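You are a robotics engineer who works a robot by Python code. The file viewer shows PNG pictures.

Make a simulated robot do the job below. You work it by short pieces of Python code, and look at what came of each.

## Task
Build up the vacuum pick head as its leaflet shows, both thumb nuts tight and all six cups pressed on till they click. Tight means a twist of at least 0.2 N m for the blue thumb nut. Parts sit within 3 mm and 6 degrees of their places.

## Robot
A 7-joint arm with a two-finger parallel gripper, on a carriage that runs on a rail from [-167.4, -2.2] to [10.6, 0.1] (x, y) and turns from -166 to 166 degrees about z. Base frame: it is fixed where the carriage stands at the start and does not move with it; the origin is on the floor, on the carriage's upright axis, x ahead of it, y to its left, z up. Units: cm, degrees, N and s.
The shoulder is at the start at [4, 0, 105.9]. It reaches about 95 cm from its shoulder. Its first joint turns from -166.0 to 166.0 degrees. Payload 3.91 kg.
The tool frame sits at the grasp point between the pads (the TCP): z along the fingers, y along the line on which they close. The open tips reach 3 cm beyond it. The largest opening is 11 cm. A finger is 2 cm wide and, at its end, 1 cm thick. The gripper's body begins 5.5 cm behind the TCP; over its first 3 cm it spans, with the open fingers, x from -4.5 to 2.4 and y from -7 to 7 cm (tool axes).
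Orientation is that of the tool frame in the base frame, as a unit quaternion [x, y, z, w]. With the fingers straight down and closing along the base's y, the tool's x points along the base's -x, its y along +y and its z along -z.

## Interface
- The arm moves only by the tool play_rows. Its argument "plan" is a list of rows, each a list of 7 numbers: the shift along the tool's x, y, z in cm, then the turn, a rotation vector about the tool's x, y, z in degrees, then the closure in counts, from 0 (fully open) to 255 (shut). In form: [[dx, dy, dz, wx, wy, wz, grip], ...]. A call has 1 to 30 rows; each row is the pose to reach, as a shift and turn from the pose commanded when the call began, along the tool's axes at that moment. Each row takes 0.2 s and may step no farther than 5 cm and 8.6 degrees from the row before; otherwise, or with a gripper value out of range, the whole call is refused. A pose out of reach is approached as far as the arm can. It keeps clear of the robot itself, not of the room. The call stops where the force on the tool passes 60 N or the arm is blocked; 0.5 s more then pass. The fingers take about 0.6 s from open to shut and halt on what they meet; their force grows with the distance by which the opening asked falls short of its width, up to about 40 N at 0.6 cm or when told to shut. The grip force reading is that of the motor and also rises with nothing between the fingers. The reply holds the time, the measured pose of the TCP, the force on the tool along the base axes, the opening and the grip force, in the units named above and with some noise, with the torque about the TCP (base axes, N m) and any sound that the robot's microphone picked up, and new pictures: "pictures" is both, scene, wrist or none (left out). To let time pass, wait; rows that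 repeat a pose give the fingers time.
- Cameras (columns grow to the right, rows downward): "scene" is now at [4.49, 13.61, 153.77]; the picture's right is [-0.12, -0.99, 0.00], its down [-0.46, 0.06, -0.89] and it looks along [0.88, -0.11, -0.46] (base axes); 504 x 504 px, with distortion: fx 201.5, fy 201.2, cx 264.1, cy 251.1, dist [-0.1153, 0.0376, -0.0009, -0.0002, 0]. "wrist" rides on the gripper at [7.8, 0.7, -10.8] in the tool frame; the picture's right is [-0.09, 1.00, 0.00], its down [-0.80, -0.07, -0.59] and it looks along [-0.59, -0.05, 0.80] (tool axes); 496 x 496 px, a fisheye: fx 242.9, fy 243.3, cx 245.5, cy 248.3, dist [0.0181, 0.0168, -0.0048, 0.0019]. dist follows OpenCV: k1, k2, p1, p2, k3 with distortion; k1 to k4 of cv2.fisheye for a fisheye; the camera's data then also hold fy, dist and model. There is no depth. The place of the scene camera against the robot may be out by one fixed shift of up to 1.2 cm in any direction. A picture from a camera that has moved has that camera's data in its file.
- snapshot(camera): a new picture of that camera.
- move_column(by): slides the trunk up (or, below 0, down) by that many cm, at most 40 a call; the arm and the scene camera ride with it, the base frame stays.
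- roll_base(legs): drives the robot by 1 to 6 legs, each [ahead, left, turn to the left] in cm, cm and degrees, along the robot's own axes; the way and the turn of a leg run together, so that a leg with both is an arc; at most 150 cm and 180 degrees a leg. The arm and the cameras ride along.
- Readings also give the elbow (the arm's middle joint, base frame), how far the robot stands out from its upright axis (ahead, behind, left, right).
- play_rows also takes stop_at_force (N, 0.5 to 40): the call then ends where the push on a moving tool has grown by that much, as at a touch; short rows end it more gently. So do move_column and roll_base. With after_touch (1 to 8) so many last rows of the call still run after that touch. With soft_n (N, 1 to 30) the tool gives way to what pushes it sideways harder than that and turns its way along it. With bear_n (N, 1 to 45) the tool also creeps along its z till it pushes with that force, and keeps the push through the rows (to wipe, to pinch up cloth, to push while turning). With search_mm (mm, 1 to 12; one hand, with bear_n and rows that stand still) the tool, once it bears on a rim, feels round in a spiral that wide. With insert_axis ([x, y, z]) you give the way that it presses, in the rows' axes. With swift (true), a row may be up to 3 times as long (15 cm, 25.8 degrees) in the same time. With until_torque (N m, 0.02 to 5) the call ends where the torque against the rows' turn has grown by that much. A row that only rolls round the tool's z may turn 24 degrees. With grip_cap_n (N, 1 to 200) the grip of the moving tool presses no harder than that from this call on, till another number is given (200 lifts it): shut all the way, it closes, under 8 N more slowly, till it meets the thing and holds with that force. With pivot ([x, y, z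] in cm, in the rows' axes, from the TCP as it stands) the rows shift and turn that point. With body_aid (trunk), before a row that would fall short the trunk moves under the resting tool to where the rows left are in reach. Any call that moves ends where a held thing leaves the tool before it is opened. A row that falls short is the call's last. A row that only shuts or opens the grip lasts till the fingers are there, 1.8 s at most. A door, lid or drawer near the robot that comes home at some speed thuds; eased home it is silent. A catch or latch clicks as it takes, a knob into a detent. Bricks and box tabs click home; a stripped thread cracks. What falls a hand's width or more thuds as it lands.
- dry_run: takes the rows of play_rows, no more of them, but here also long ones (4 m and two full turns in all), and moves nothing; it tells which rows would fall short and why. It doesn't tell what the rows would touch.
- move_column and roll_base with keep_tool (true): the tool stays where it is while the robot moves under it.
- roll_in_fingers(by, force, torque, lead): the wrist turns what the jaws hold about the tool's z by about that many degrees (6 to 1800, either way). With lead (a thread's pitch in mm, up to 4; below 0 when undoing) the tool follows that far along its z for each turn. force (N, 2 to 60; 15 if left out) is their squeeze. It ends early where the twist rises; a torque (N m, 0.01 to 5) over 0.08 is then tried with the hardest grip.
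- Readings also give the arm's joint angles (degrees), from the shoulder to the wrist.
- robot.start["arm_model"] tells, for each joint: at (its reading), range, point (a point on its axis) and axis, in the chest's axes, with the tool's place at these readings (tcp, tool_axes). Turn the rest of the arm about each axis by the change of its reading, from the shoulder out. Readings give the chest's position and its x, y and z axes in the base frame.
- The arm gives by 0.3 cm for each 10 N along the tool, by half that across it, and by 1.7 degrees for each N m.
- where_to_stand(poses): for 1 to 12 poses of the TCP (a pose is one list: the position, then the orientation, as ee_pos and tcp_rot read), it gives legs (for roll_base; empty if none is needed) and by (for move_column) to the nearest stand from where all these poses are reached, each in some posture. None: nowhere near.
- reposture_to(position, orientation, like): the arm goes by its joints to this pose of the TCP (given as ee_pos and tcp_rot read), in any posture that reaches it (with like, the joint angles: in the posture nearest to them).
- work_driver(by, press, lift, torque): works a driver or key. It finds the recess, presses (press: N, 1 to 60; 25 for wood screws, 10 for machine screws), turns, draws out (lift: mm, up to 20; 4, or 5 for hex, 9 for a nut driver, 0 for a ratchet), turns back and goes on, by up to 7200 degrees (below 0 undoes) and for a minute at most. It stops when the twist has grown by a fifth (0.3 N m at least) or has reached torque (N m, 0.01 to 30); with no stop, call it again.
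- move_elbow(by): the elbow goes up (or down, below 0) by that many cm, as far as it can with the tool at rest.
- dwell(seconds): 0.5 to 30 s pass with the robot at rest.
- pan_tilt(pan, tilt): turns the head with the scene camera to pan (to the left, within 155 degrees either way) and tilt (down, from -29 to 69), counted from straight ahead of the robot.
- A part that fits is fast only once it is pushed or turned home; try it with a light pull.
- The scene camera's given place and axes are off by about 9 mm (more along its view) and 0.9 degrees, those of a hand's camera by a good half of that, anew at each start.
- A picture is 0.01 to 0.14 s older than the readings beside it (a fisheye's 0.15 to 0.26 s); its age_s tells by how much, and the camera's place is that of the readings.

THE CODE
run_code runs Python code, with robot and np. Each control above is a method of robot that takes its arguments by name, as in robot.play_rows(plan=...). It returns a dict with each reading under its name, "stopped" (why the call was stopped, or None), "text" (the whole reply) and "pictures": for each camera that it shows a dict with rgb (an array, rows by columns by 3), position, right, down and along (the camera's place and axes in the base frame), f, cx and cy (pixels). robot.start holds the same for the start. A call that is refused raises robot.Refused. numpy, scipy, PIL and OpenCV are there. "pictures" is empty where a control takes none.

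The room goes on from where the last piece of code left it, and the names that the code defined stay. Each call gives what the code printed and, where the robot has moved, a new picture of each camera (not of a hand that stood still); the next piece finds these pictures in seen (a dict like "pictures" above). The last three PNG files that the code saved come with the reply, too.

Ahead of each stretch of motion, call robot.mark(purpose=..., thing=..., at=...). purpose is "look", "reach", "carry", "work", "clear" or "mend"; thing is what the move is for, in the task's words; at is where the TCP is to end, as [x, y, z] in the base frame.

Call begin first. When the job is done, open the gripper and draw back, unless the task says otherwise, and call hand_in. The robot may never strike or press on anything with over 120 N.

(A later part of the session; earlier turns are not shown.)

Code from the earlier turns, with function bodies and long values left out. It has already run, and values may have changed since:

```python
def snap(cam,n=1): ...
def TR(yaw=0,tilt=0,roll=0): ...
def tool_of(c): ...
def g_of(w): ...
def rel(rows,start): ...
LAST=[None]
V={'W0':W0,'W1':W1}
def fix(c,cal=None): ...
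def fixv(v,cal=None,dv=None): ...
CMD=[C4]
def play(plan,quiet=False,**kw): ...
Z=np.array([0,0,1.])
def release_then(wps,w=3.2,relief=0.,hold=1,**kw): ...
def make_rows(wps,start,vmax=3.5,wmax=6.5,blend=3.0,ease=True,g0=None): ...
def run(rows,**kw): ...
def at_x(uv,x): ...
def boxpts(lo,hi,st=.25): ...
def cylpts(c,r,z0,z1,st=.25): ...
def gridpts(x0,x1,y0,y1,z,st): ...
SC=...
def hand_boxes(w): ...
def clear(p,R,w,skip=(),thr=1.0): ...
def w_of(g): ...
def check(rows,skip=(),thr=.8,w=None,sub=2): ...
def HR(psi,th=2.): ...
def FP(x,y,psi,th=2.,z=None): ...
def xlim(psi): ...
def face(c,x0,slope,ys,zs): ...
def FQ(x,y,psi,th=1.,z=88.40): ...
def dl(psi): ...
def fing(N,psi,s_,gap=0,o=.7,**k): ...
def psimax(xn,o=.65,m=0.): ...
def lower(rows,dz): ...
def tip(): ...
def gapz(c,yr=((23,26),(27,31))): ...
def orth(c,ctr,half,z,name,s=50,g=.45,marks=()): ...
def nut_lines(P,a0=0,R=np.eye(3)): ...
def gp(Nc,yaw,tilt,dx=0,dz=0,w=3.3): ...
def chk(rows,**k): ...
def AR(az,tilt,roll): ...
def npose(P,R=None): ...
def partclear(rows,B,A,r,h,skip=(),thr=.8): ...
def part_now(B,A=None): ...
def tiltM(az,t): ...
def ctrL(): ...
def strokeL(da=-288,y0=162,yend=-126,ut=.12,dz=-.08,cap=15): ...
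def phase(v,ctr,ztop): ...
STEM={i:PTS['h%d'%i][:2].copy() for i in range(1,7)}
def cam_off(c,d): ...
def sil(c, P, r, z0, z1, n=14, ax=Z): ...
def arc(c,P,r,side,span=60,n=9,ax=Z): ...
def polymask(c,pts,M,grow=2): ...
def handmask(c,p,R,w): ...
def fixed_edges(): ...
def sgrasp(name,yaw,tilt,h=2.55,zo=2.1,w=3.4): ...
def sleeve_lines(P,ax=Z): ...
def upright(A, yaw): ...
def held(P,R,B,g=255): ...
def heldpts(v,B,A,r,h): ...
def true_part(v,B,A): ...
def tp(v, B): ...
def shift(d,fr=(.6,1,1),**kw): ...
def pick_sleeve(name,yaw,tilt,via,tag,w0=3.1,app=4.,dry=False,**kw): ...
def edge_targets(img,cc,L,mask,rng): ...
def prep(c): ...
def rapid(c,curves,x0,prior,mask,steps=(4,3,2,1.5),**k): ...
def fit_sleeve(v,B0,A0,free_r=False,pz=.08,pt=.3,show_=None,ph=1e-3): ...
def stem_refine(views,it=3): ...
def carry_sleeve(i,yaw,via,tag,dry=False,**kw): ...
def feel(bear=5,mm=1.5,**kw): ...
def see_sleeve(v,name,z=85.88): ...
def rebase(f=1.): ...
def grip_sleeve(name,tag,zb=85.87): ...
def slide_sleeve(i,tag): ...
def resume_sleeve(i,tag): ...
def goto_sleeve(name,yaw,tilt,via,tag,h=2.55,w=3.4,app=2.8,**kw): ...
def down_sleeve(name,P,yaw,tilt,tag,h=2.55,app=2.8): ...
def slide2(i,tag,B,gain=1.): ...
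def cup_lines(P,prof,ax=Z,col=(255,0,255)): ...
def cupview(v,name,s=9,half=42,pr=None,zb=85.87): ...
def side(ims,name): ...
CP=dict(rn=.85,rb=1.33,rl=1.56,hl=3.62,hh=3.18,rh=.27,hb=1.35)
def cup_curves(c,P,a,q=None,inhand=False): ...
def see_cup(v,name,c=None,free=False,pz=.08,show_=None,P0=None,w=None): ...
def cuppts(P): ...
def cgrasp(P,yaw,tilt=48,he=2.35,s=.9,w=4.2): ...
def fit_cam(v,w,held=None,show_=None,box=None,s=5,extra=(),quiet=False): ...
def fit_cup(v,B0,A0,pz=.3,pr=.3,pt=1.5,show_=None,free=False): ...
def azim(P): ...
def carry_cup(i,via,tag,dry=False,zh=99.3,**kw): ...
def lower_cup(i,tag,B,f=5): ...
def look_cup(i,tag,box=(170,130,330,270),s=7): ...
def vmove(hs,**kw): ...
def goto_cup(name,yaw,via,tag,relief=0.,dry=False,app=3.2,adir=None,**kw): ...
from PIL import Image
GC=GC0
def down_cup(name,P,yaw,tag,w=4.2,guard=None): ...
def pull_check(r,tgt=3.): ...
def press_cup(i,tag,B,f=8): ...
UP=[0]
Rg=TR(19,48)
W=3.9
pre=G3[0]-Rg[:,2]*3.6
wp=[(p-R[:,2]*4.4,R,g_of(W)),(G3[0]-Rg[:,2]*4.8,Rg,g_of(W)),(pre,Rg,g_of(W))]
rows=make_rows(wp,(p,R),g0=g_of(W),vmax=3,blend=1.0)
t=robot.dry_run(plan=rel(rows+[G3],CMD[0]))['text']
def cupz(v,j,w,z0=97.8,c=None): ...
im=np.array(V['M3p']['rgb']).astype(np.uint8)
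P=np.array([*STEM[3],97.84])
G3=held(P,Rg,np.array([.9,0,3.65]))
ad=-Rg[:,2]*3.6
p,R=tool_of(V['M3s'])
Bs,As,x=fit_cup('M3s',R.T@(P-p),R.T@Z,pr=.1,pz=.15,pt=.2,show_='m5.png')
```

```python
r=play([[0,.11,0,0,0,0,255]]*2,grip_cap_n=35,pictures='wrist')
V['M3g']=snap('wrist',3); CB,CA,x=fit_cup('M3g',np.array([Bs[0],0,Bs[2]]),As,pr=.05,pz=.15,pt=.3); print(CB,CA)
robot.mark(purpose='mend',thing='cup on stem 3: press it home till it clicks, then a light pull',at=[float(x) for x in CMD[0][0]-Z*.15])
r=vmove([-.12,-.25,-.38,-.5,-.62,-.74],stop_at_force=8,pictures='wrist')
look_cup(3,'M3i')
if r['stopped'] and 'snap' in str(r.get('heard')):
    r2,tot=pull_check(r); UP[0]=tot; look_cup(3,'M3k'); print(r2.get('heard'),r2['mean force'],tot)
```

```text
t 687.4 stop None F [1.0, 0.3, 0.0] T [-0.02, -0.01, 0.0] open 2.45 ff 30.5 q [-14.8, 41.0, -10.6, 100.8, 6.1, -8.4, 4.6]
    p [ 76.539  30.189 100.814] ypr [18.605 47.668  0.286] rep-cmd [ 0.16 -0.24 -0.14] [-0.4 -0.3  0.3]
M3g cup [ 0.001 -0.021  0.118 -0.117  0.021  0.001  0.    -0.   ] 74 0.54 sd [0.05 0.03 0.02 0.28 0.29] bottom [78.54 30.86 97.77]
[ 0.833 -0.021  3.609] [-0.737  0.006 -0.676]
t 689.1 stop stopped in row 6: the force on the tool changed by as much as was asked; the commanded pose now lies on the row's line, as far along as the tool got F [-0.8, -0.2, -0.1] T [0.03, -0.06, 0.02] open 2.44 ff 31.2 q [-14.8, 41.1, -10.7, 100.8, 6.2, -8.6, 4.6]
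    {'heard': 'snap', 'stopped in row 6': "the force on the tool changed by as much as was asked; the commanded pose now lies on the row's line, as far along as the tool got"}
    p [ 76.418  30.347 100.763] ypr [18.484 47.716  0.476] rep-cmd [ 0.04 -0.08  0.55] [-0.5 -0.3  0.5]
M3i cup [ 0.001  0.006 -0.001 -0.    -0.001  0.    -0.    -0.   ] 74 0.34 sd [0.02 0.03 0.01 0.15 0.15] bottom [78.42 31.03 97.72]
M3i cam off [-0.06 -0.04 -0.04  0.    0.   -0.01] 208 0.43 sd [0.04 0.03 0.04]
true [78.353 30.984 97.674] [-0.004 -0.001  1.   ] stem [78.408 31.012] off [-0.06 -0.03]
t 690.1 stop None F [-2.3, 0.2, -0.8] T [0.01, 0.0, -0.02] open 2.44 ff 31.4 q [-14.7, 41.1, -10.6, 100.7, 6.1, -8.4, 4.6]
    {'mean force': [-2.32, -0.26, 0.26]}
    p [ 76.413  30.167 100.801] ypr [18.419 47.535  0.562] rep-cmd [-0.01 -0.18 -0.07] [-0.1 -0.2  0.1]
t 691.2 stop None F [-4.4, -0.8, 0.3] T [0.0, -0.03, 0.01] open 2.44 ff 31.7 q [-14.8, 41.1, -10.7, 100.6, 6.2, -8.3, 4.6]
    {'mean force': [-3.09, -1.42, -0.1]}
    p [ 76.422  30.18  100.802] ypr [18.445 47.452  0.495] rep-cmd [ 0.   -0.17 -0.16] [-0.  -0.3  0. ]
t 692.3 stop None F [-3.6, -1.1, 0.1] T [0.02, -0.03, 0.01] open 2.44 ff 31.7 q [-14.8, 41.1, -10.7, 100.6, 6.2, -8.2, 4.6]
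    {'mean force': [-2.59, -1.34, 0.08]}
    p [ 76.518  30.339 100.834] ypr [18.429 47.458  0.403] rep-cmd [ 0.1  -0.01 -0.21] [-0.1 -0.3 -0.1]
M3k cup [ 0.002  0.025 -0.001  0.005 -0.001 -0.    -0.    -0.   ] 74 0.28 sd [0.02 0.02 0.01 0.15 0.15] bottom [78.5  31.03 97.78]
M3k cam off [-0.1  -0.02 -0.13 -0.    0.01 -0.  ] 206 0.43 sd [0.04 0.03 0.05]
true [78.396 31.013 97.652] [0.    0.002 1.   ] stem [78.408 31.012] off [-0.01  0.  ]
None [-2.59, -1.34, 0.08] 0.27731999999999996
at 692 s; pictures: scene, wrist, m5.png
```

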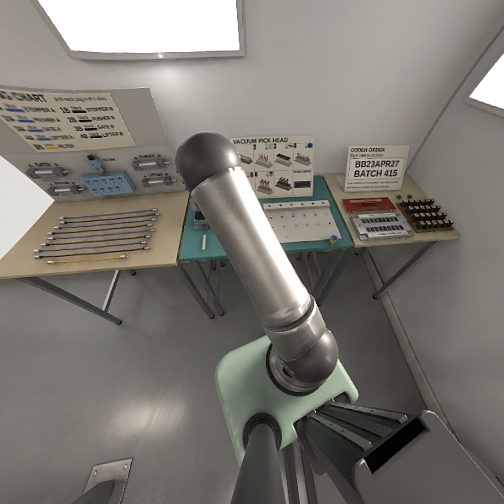

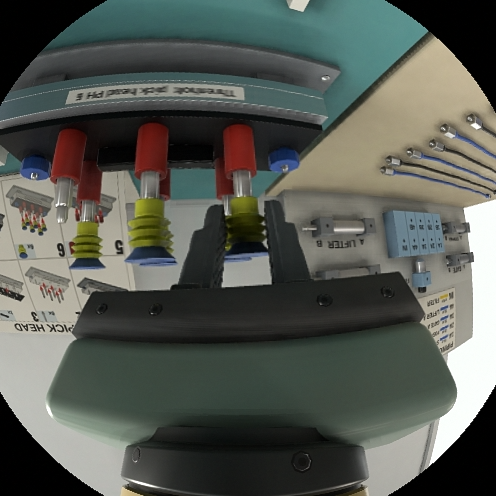

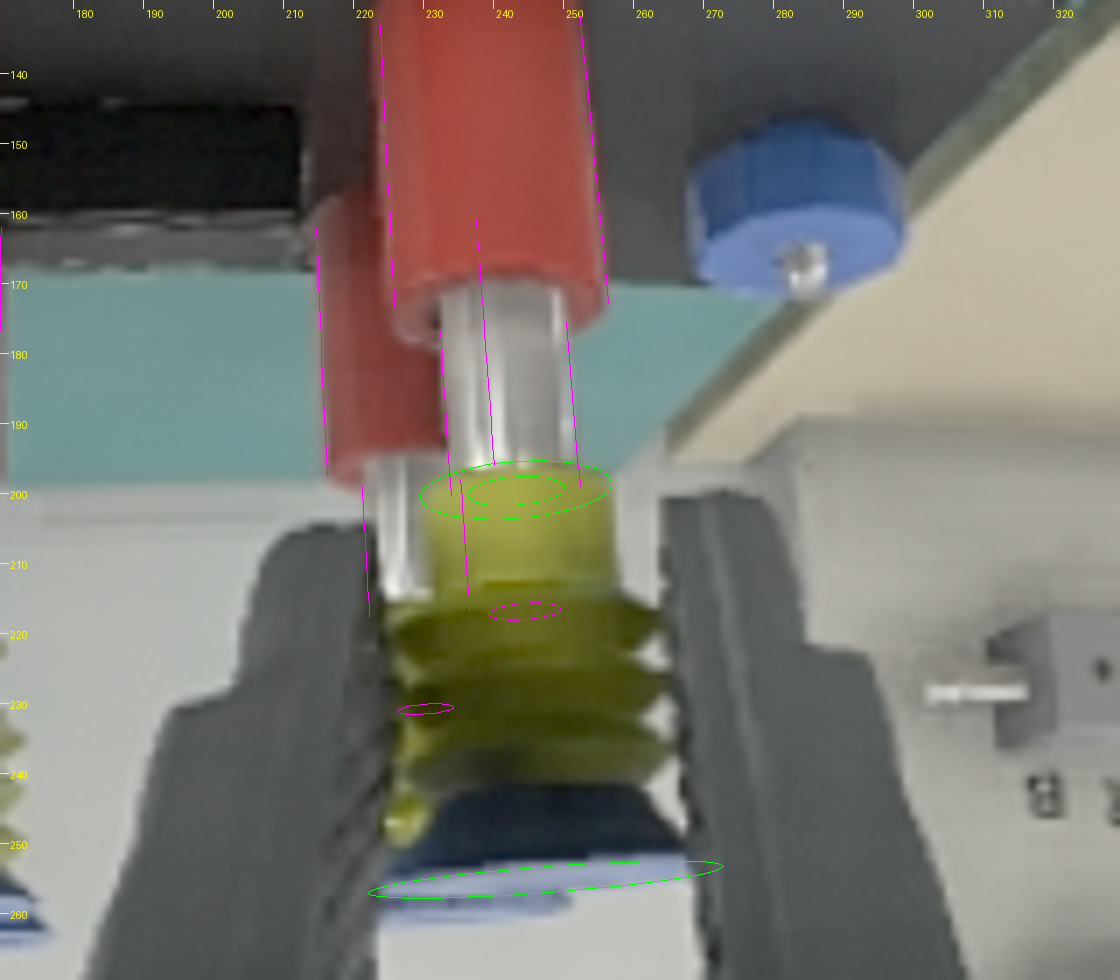

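```python
for k in range(3):
    r2=vmove([.08]*4,pictures='wrist'); UP[0]+=.08
    if r2['mean force'][2]<-1.6 or r2.get('heard'): break
look_cup(3,'M3k'); print(UP[0],r2.get('heard'))
```

```text
t 693.3 stop None F [-3.2, -1.8, 0.1] T [-0.08, 0.03, -0.03] open 2.44 ff 32.3 q [-15.1, 40.8, -11.0, 100.5, 6.3, -7.9, 4.6]
    {'mean force': [-2.14, -1.67, -0.62], 'heard': 'pop'}
    p [ 76.387  30.411 101.192] ypr [18.646 47.616  0.249] rep-cmd [-0.03  0.06  0.07] [ 0.2 -0.1 -0.2]
M3k cup [ 0.003  0.027  0.004 -0.016  0.    -0.     0.    -0.   ] 74 0.29 sd [0.02 0.02 0.01 0.14 0.15] bottom [78.38 31.11 98.15]
M3k cam off [ 0.03 -0.05 -0.14  0.02  0.   -0.01] 207 0.38 sd [0.04 0.03 0.05]
true [78.403 31.051 98.003] [-0.004  0.002  1.   ] stem [78.408 31.012] off [-0.01  0.04]
0.35731999999999997 pop
at 693 s; pictures: scene, wrist, m5.png
```

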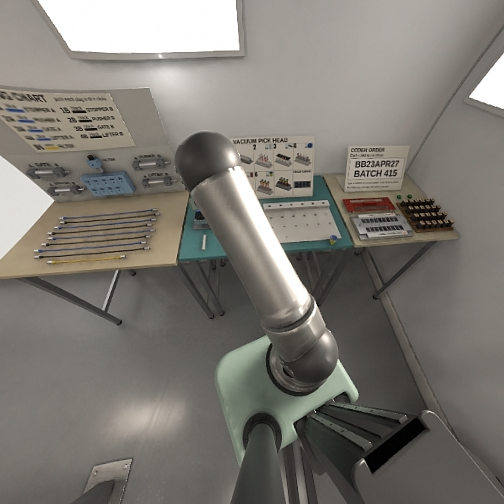

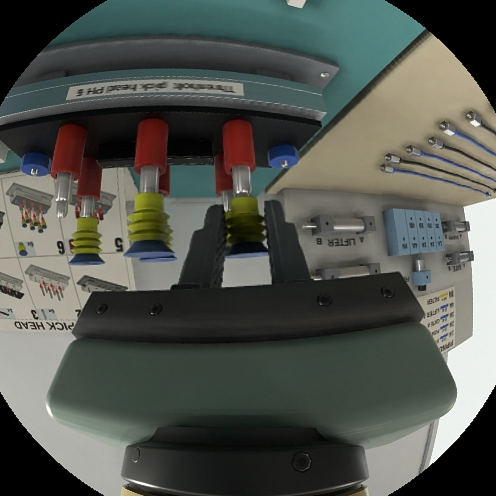

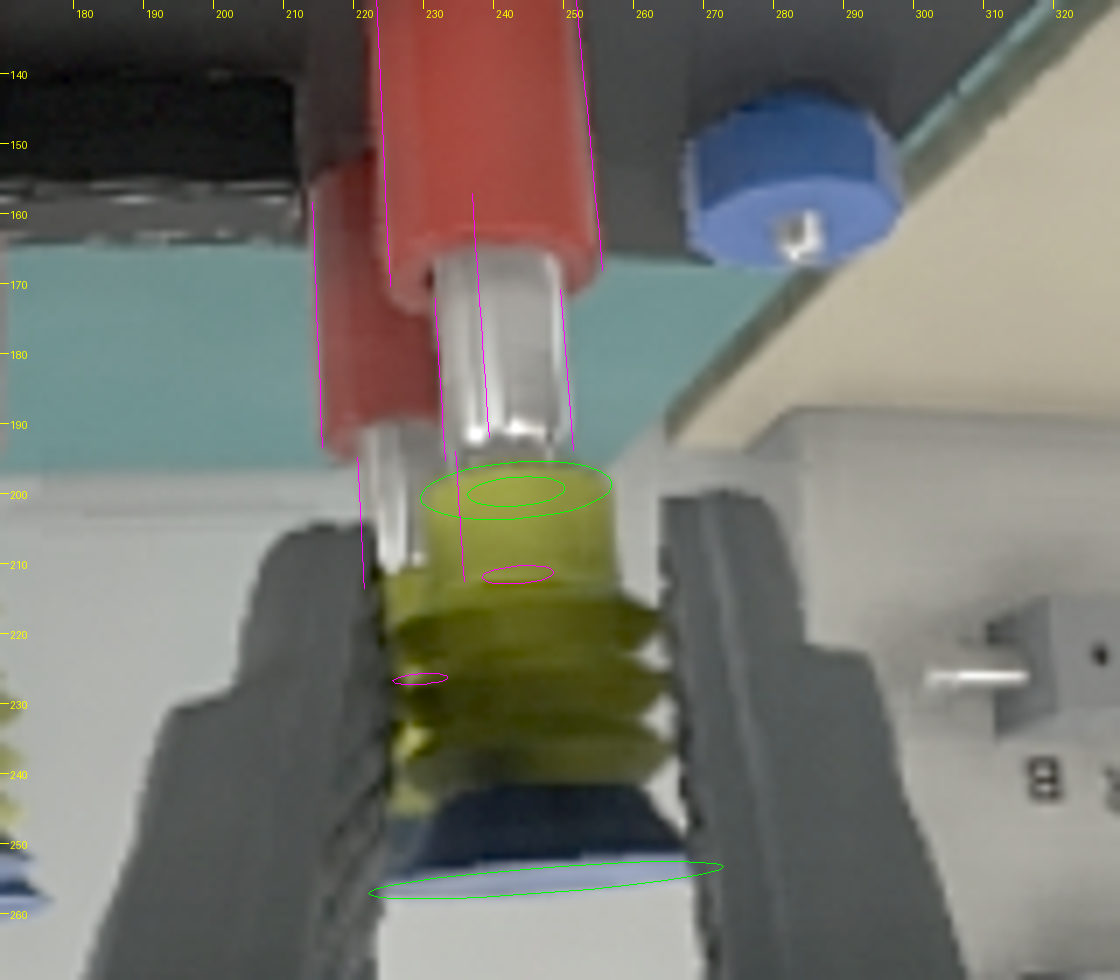

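```python
robot.mark(purpose='mend',thing='cup on stem 3: lift it clear, press it home again, then a light pull',at=[float(x) for x in CMD[0][0]-Z*.35])
p0,R=CMD[0]; p0=p0+np.array([-.04,-.03,0])
r=run([(p0+Z*h,R,255) for h in(.45,.9,1.1)],pictures='wrist')
P,B2,A2=look_cup(3,'M3h')
```

```text
t 694.3 stop None F [0.9, -0.6, 0.6] T [-0.01, 0.01, 0.02] open 2.44 ff 31.7 q [-15.5, 39.6, -11.3, 100.6, 6.4, -6.8, 4.5]
    p [ 76.422  30.638 102.172] ypr [18.6   47.621  0.399] rep-cmd [ 0.04  0.32 -0.05] [ 0.1 -0.1 -0.1]
M3h cup [ 0.002  0.031 -0.001 -0.013 -0.006 -0.     0.    -0.   ] 72 0.25 sd [0.02 0.03 0.01 0.14 0.15] bottom [78.41 31.34 99.12]
M3h cam off [-0.09 -0.14 -0.08  0.01  0.   -0.01] 217 0.44 sd [0.04 0.03 0.05]
true [78.322 31.198 99.04 ] [-0.003  0.     1.   ] stem [78.408 31.012] off [-0.09  0.19]
at 694 s; pictures: scene, wrist, m5.png
```

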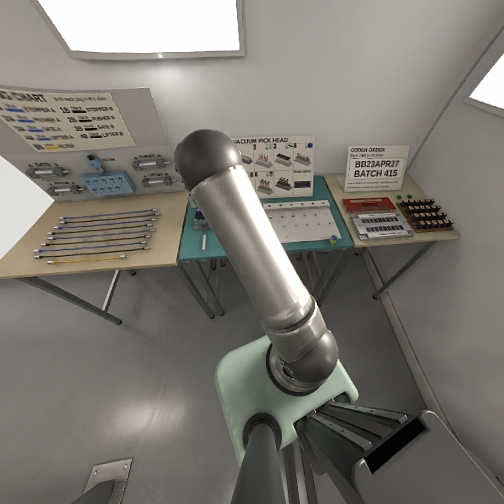

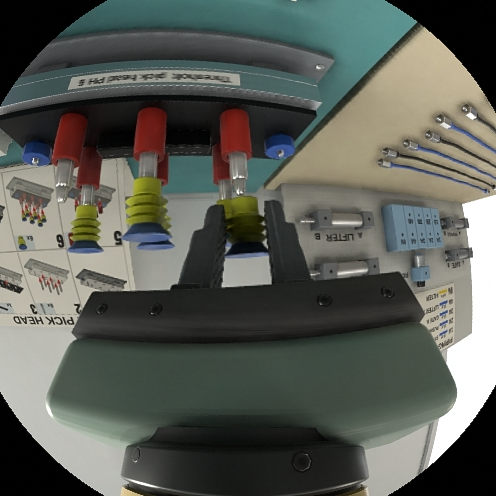

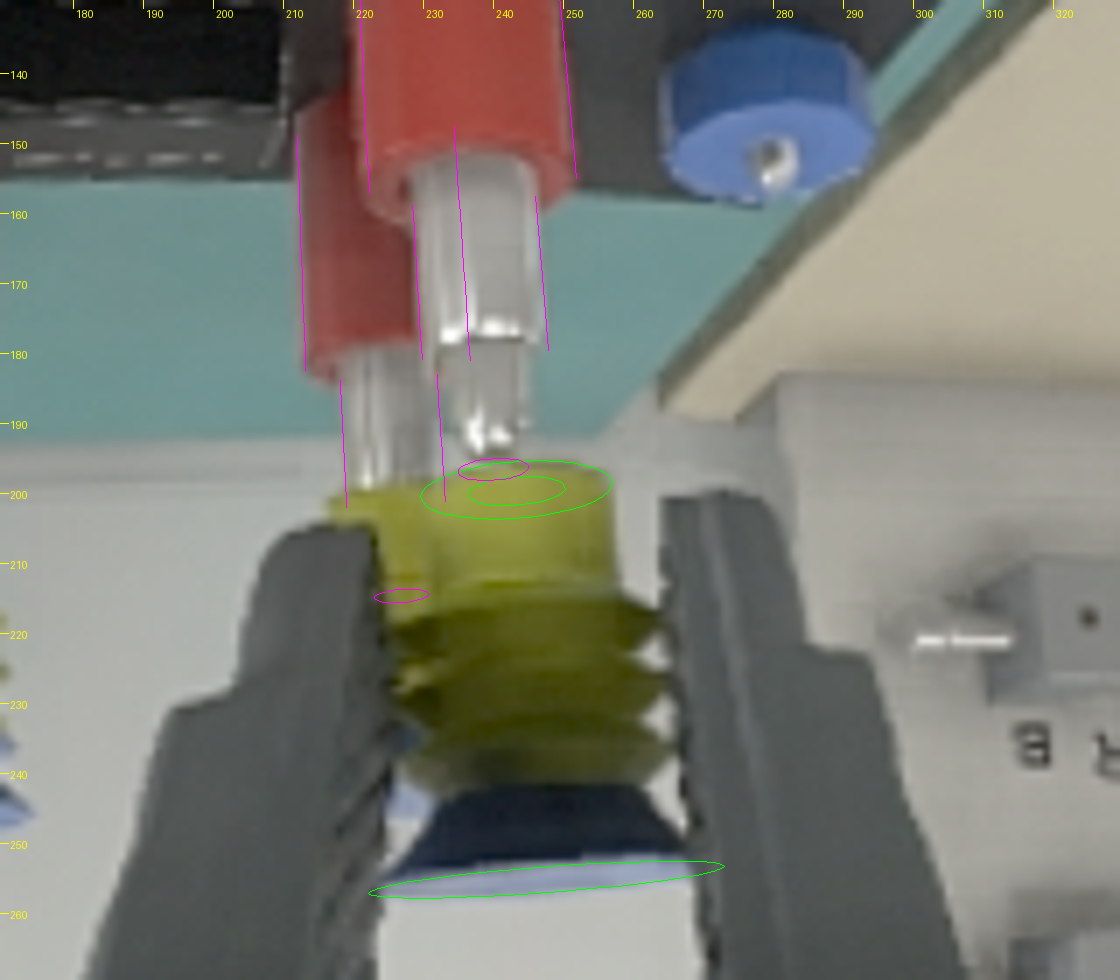

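```python
def press_cup(i,tag,B,f=8,k=1.,mark=True,up=.14):
    P,a=true_part(tag,B,CA); d=np.r_[STEM[i]-P[:2],0]*k; p0=CMD[0][0]+d; print('true',P,'corr',d)
    if mark: robot.mark(purpose='work',thing='cup: press it on till it clicks, then a light pull',at=[float(x) for x in p0-Z*(P[2]-97.75)])
    zs=[z for z in(99.6,99.3) if z<P[2]-.15]+[min(P[2]-.03,99.1)]; zs+=[z for z in(98.92,98.7,98.45,98.2,97.95,97.75,97.55,97.35,97.15,97.0,96.85) if z<zs[-1]-.08]
    r=run([(p0-Z*(P[2]-z),CMD[0][1],255) for z in zs],stop_at_force=f,pictures='wrist')
    Pn,B2,A2=look_cup(i,tag+'i'); heard=r.get('heard')
    if heard and 'snap' in heard and r['stopped']:
        r2=vmove([up*.7,up,up,up,up],pictures='wrist'); Pm,_,_=look_cup(i,tag+'k'); UP[0]=up
        print('heard',heard,r2.get('heard'),'pull',r2['mean force']); return r2['mean force'][2]<-1.5 and not r2.get('heard')
    print('no snap/stop; heard',heard); return False
ok=press_cup(3,'M3h',B2,f=9,k=.85,mark=False); print(ok)
```

```text
true [78.322 31.198 99.04 ] corr [ 0.073 -0.159  0.   ]
t 697.1 stop stopped in row 12: the force on the tool changed by as much as was asked; the commanded pose now lies on the row's line, as far along as the tool got F [0.3, 0.5, -0.1] T [-0.01, -0.02, 0.01] open 2.44 ff 31.3 q [-14.6, 41.1, -10.4, 100.9, 6.0, -9.0, 4.5]
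    {'heard': 'snap', 'stopped in row 12': "the force on the tool changed by as much as was asked; the commanded pose now lies on the row's line, as far along as the tool got"}
    p [ 76.406  30.374 100.735] ypr [18.613 47.938  0.454] rep-cmd [-0.04  0.21  0.7 ] [ 0.1  0.2 -0. ]
M3hi cup [ 0.002  0.026  0.008  0.009 -0.011 -0.    -0.    -0.   ] 74 0.3 sd [0.02 0.02 0.01 0.15 0.15] bottom [78.41 31.08 97.71]
M3hi cam off [-0.03 -0.07 -0.05  0.01  0.   -0.01] 211 0.48 sd [0.04 0.03 0.04]
true [78.38  31.016 97.657] [-0.008 -0.002  1.   ] stem [78.408 31.012] off [-0.03  0.  ]
t 698.1 stop None F [1.7, 3.8, -3.8] T [0.03, -0.08, 0.02] open 2.44 ff 31.5 q [-14.4, 41.0, -10.3, 101.0, 5.9, -9.0, 4.5]
    {'mean force': [0.63, 2.46, -3.27]}
    p [ 76.412  30.363 100.741] ypr [18.646 47.878  0.466] rep-cmd [ 0.01 -0.01 -0.13] [ 0.  -0.1  0. ]
M3hk cup [ 0.002  0.023  0.008  0.011 -0.01  -0.    -0.    -0.   ] 74 0.32 sd [0.02 0.02 0.01 0.15 0.15] bottom [78.41 31.07 97.71]
M3hk cam off [-0.03 -0.07 -0.04  0.01  0.   -0.01] 207 0.46 sd [0.04 0.03 0.04]
true [78.382 31.003 97.669] [-0.007 -0.002  1.   ] stem [78.408 31.012] off [-0.03 -0.01]
heard snap None pull [0.63, 2.46, -3.27]
True
at 698 s; pictures: scene, wrist, m5.png
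```

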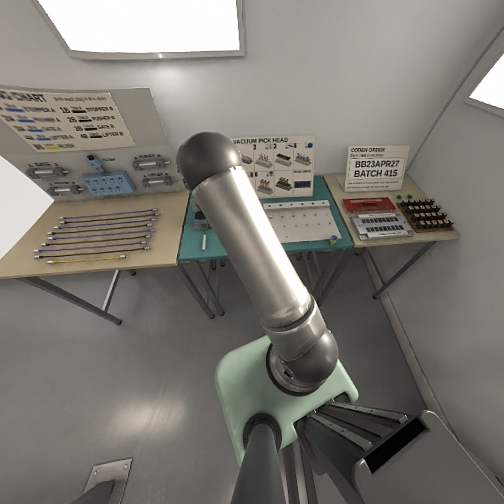

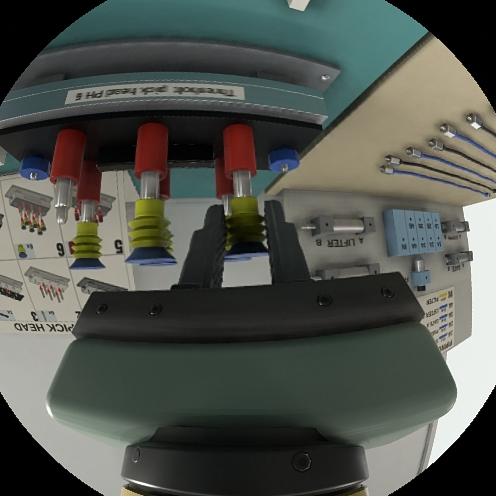

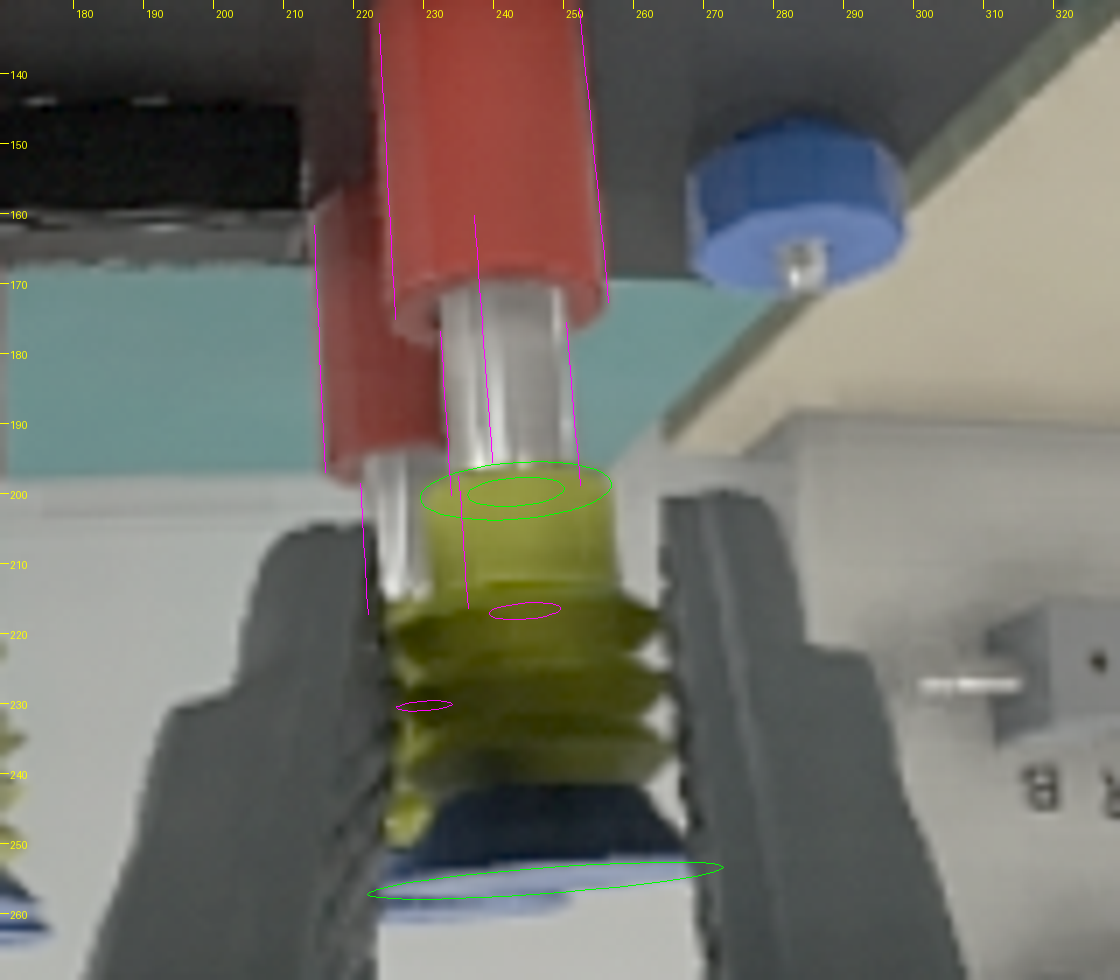

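```python
SC['cup3']=cuppts((*STEM[3],97.75)); SC['cup2']=cuppts((*STEM[2],97.75))
for yaw,adir,app in ((-28,None,3.2),(-28,(-.2,0,1),3.0),(-33,(-.2,0,1),3.0),(-38,(-.2,0,1),3.0)):
    print('yaw',yaw,adir)
    via=[(np.array([71,15,104]),TR(10,48),GC),(np.array([64,-14,98.5]),TR(-18,48),GC)]
    goto_cup('c6',yaw,via,'C6p',relief=-.14,vmax=4.3,dry=True,adir=adir,app=app)
```

```text
yaw -28 None
tip-/table 0.45@18  tip+/table 0.46@18  tip+/tray 0.47@18  tip-/cup3 0.63@0  tip+/cup3 0.64@1  tip-/cup2 0.68@1  tip-/c6 0.70@18  tip+/c6 0.70@18  fin+/c6 0.91@18  fin-/c6 0.91@18  fin-/cup2 1.12@0
18 every row is in reach
yaw -28 (-0.2, 0, 1)
tip+/c6 0.37@18  tip-/table 0.45@18  tip+/table 0.46@18  tip+/tray 0.47@18  tip-/cup3 0.63@0  tip+/cup3 0.64@1  tip-/c6 0.65@18  tip-/cup2 0.70@1  fin+/c6 0.91@18  fin-/c6 0.91@18  fin-/cup2 1.11@0
18 every row is in reach
yaw -33 (-0.2, 0, 1)
tip+/tray 0.33@18  tip+/c6 0.35@18  tip+/table 0.46@18  tip-/table 0.48@18  tip-/cup3 0.63@0  tip+/cup3 0.64@1  tip-/c6 0.67@18  tip-/cup2 0.70@1  fin-/c6 0.91@18  fin+/c6 0.91@18  fin-/cup2 1.11@0
18 every row is in reach
yaw -38 (-0.2, 0, 1)
tip+/tray 0.15@19  tip+/c6 0.30@18  tip-/table 0.45@19  tip+/table 0.50@19  tip-/cup3 0.63@0  tip+/cup3 0.63@1  tip-/c6 0.69@19  tip-/cup2 0.75@1  fin+/c6 0.91@19  fin-/c6 0.92@19  fin-/cup2 1.07@0
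19 every row is in reach
at 698 s; pictures: scene, wrist
```

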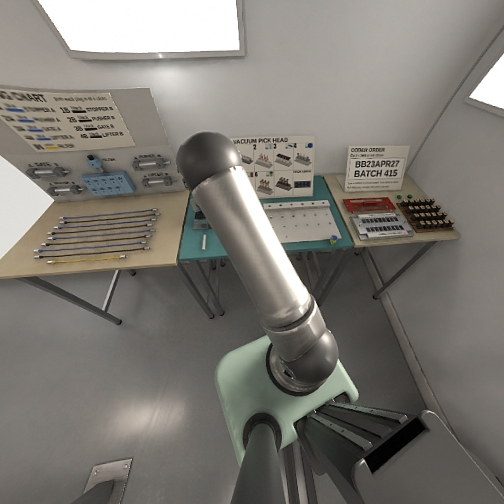

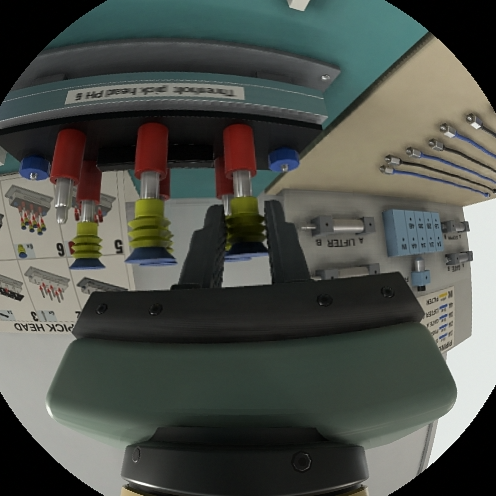

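```python
via=[(np.array([70.5,20,105]),TR(12,48),GC),(np.array([63.5,-14,98.5]),TR(-18,48),GC)]
P=goto_cup('c6',-28,via,'C6p',relief=-.14,vmax=4.3,blend=2.2); print(P, LAST[0].get('heard'))
```

```text
tip-/table 0.45@18  tip+/table 0.46@18  tip+/tray 0.47@18  tip-/cup3 0.63@0  tip+/cup3 0.69@0  tip-/c6 0.70@18  tip+/c6 0.70@18  tip-/cup2 0.72@1  fin+/c6 0.91@18  fin-/c6 0.91@18  fin-/cup2 1.12@0
18 every row is in reach
t 702.8 stop None F [1.0, -1.0, -0.1] T [0.01, -0.02, 0.0] open 4.12 ff 0.1 q [31.0, 42.4, -19.5, 134.7, -10.2, -44.4, 18.5]
    {'mean force': [0.1, -0.41, 0.0]}
    p [ 58.226 -22.381  91.319] ypr [-27.749  48.16    0.059] rep-cmd [-0.01  0.06  0.18] [0.3 0.2 0.1]
C6p c6 [ 62.55 -24.7   85.92]  77 0.53
[ 62.553 -24.703  85.921] None
at 703 s; pictures: scene, wrist, m6.png
```

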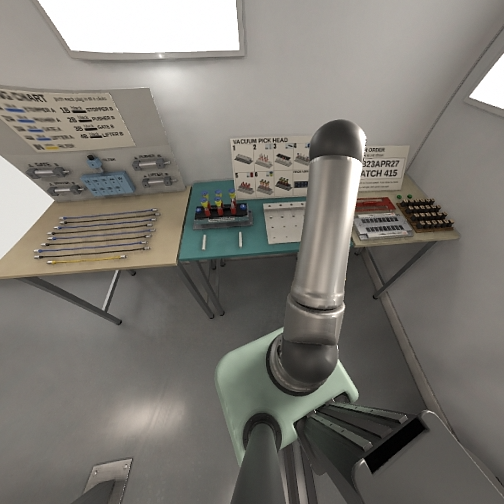

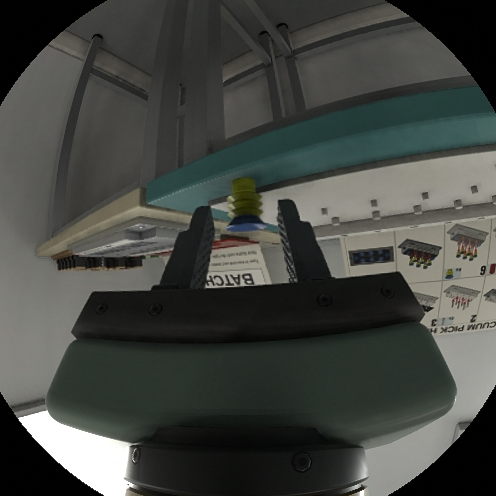

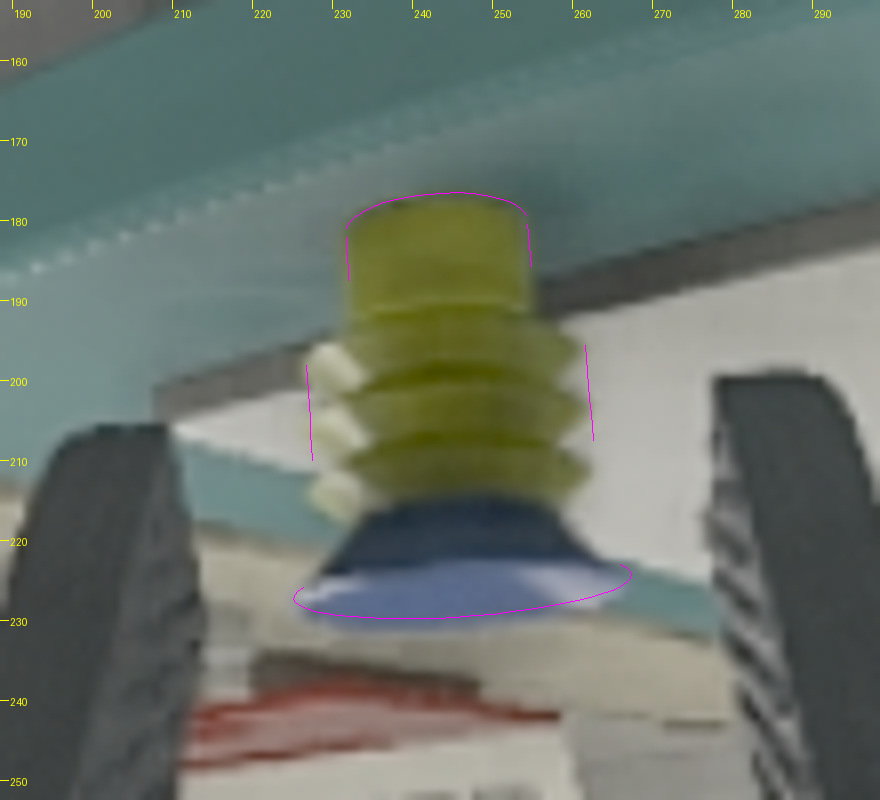

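```python
P=np.array([62.36,-24.61,85.95])
CB,CA,x=down_cup('c6',P,-28,'C6g',w=4.1,guard=5); print(CB,CA,None if CA is None else CMD[0][1]@CA)
```

```text
t 704.6 stop None F [-0.7, 0.8, -0.1] T [0.01, -0.02, -0.01] open 4.12 ff 0.1 q [31.7, 47.3, -18.6, 129.1, -9.2, -43.5, 19.3]
    p [ 60.651 -23.639  88.858] ypr [-28.267  48.021  -0.046] rep-cmd [ 0.19 -0.04 -0.14] [-0.3  0.  -0. ]
t 705.8 stop None F [-0.4, 0.4, -0.9] T [-0.02, 0.03, -0.02] open 2.43 ff 30.7 q [31.7, 47.1, -18.6, 129.1, -9.3, -43.2, 19.2]
    {'mean force': [-0.06, -0.14, 0.2]}
    p [ 60.537 -23.536  88.872] ypr [-28.089  47.947  -0.185] rep-cmd [ 0.08  0.06 -0.12] [-0.1 -0.1 -0.2]
C6g cup [-0.003  0.095  0.037 -0.052 -0.04  -0.     0.     0.   ] 74 0.39 sd [0.09 0.03 0.02 0.33 0.37] bottom [ 62.4  -24.52  85.99]
[0.727 0.018 3.501] [-0.742 -0.003 -0.67 ] [-0.003 -0.002  1.   ]
at 706 s; pictures: scene, wrist, m5.png
```

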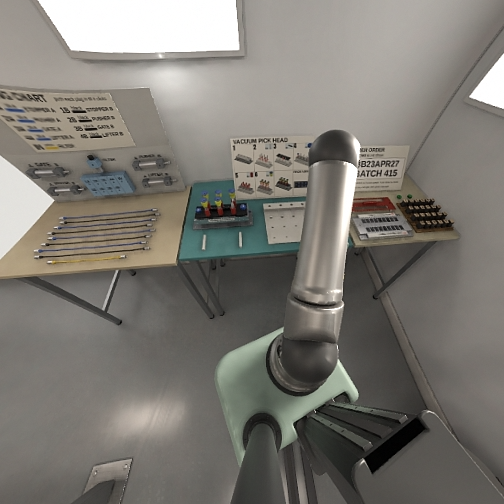

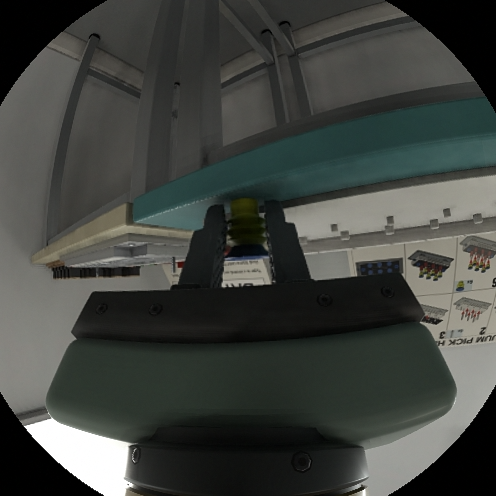

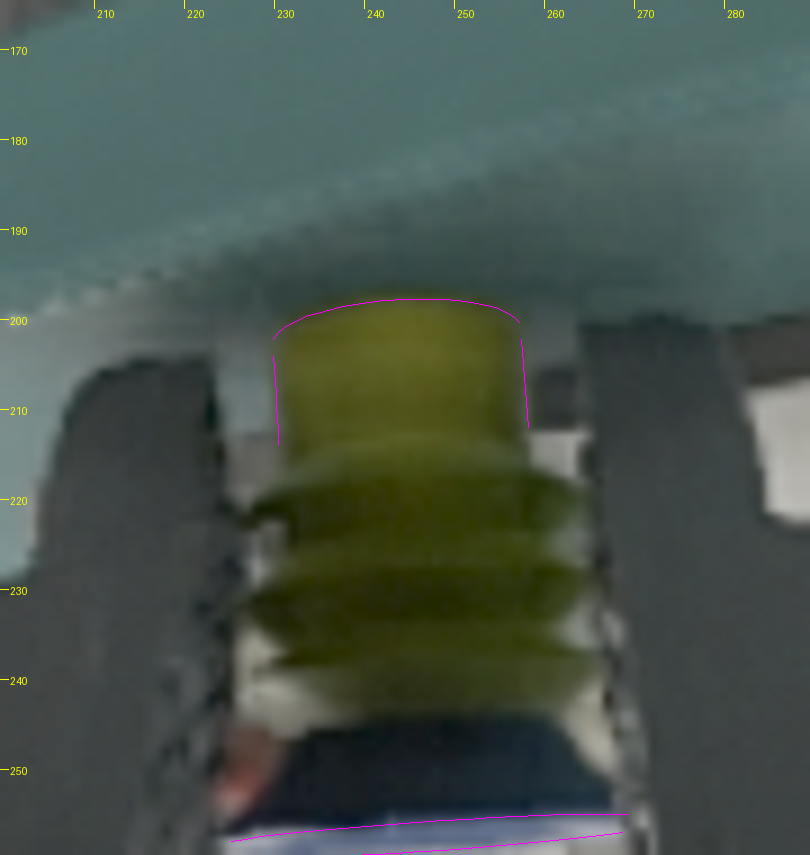

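```python
b0=CMD[0][0]+CMD[0][1]@CB; print(b0)
via=[(b0+[.3,.3,6],CMD[0][1]),((69,-4,99),upright(CA,-5)),((76.5,16.5,100.4),None)]
carry_cup(1,via,'C6h',dry=True,vmax=4.2,zh=99.25)
Rp=upright(CA,azim(STEM[1])); G=held((*STEM[1],97.7),Rp,CB); check([(G[0]-Rp[:,2]*s,Rp,g_of(4.0)) for s in(0,1,2,3,4,5)],thr=1.5)
```

```text
[ 62.333 -24.575  86.112]
tip-/s1 1.17@15
part: {'s1': (0.62, 15)}
16
every row is in reach
tip-/s1 1.45@0
at 706 s; pictures: scene, wrist
```

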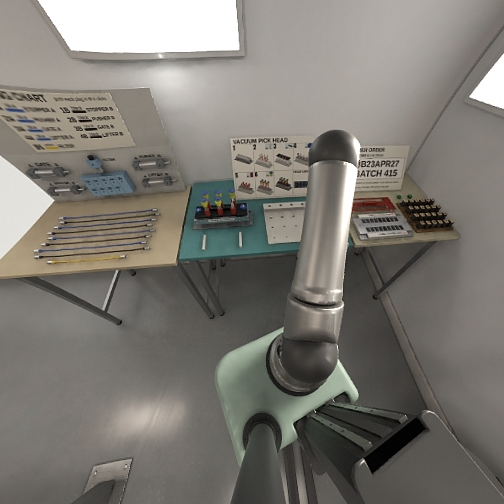

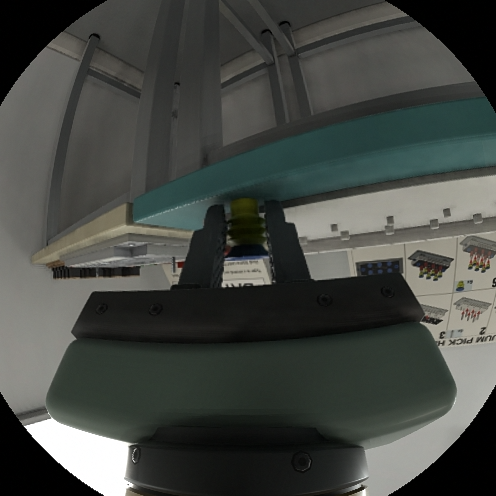

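```python
P,B2,A2=carry_cup(1,via,'C6h',vmax=4.2,zh=99.25); print(LAST[0].get('heard'))
```

```text
tip-/s1 1.17@15
part: {'s1': (0.62, 15)}
16
every row is in reach
t 709.5 stop None F [0.7, 0.6, -0.5] T [0.0, 0.02, 0.03] open 2.43 ff 31.3 q [0.7, 35.3, -5.3, 109.2, -8.9, -12.2, 10.7]
    {'mean force': [0.47, -0.06, 0.33]}
    p [ 76.7    18.037 101.884] ypr [15.216 47.471 -0.369] rep-cmd [ 0.2  -0.46 -0.25] [-0.4 -0.4 -0.1]
C6h cup [-0.003 -0.005 -0.017  0.001  0.001  0.    -0.     0.   ] 74 0.31 sd [0.02 0.02 0.01 0.15 0.15] bottom [78.72 18.58 98.96]
C6h cam off [-0.04 -0.   -0.04 -0.01 -0.    0.  ] 227 0.36 sd [0.05 0.04 0.06]
true [78.678 18.574 98.924] [0.007 0.004 1.   ] stem [78.527 19.063] off [ 0.15 -0.49]
None
at 710 s; pictures: scene, wrist, m5.png
```

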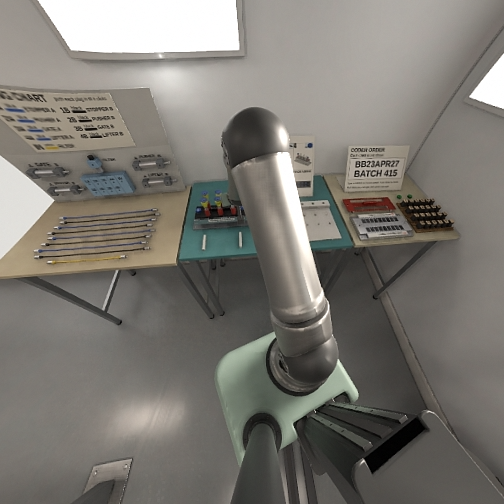

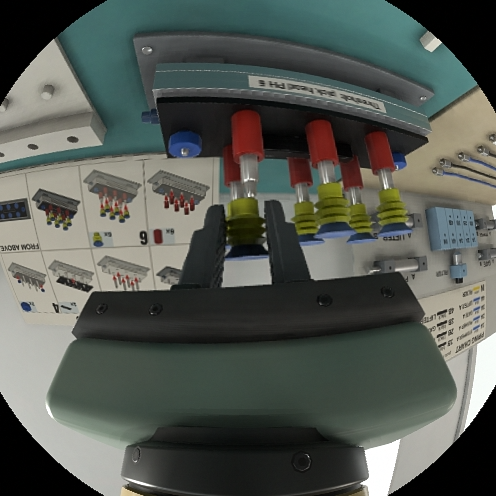

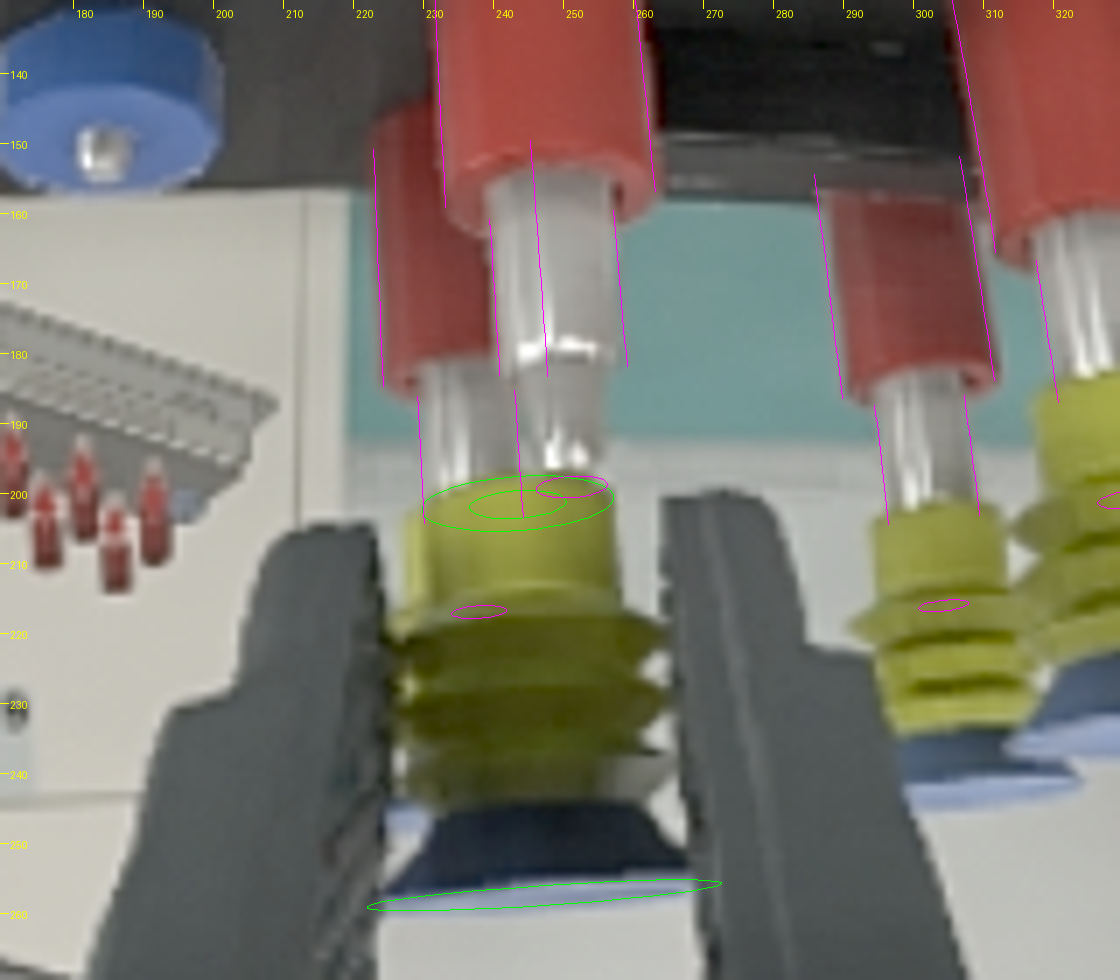

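```python
def press_cup(i,tag,B,f=9,k=1.,mark=True,up=.14):
    P,a=true_part(tag,B,CA); d=np.r_[STEM[i]-P[:2],0]*k; p0=CMD[0][0]+d; print('true',P,'corr',d)
    if mark: robot.mark(purpose='work',thing='cup: press it on till it clicks, then a light pull',at=[float(x) for x in p0-Z*(P[2]-97.7)])
    zs=[P[2]+.04,P[2]-.03]; zs+=[z for z in(98.92,98.7,98.45,98.2,97.95,97.75,97.55,97.35,97.15,97.0,96.85,96.7) if z<zs[-1]-.08]
    r=run([(p0-Z*(P[2]-z),CMD[0][1],255) for z in zs],stop_at_force=f,pictures='wrist')
    Pn,B2,A2=look_cup(i,tag+'i'); heard=r.get('heard')
    if heard and 'snap' in heard and r['stopped']:
        r2=vmove([up*.7,up,up,up,up],pictures='wrist'); Pm,_,_=look_cup(i,tag+'k'); UP[0]=up
        print('heard',heard,r2.get('heard'),'pull',r2['mean force']); return r2['mean force'][2]<-1.5 and not r2.get('heard')
    print('no snap/stop; heard',heard); return False
ok=press_cup(1,'C6h',B2); print(ok)
```

```text
true [78.678 18.574 98.924] corr [-0.151  0.488  0.   ]
t 712.3 stop stopped in row 11: the force on the tool changed by as much as was asked; the commanded pose now lies on the row's line, as far along as the tool got F [-1.6, -2.2, 0.2] T [-0.02, 0.0, 0.0] open 2.43 ff 31.0 q [-1.2, 37.0, -6.8, 109.2, -7.3, -13.9, 10.4]
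    {'heard': 'snap', 'stopped in row 11': "the force on the tool changed by as much as was asked; the commanded pose now lies on the row's line, as far along as the tool got"}
    p [ 76.695  18.622 100.62 ] ypr [15.354 47.742 -0.735] rep-cmd [ 0.35 -0.36  0.71] [-0.2 -0.2 -0.5]
C6hi cup [-0.001  0.006 -0.005 -0.005  0.002 -0.     0.     0.   ] 74 0.3 sd [0.02 0.02 0.01 0.15 0.15] bottom [78.73 19.16 97.72]
C6hi cam off [-0.06 -0.04 -0.08  0.    0.   -0.  ] 212 0.34 sd [0.06 0.04 0.05]
true [78.665 19.123 97.644] [0.001 0.006 1.   ] stem [78.527 19.063] off [0.14 0.06]
t 713.3 stop None F [-0.1, -3.6, -2.3] T [-0.06, 0.0, -0.03] open 2.43 ff 30.4 q [-1.5, 37.0, -7.0, 109.1, -7.0, -13.7, 10.4]
    {'mean force': [0.09, -4.25, -0.88]}
    p [ 76.594  18.725 100.506] ypr [15.388 47.722 -0.76 ] rep-cmd [-0.1   0.1  -0.25] [ 0. -0. -0.]
C6hk cup [ 0.     0.004 -0.011  0.008  0.    -0.    -0.     0.   ] 74 0.28 sd [0.02 0.02 0.01 0.15 0.15] bottom [78.63 19.26 97.6 ]
C6hk cam off [ 0.05 -0.12  0.02  0.01 -0.   -0.01] 212 0.36 sd [0.06 0.04 0.05]
true [78.68  19.137 97.622] [0.001 0.007 1.   ] stem [78.527 19.063] off [0.15 0.07]
heard snap None pull [0.09, -4.25, -0.88]
False
at 713 s; pictures: scene, wrist, m5.png
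```

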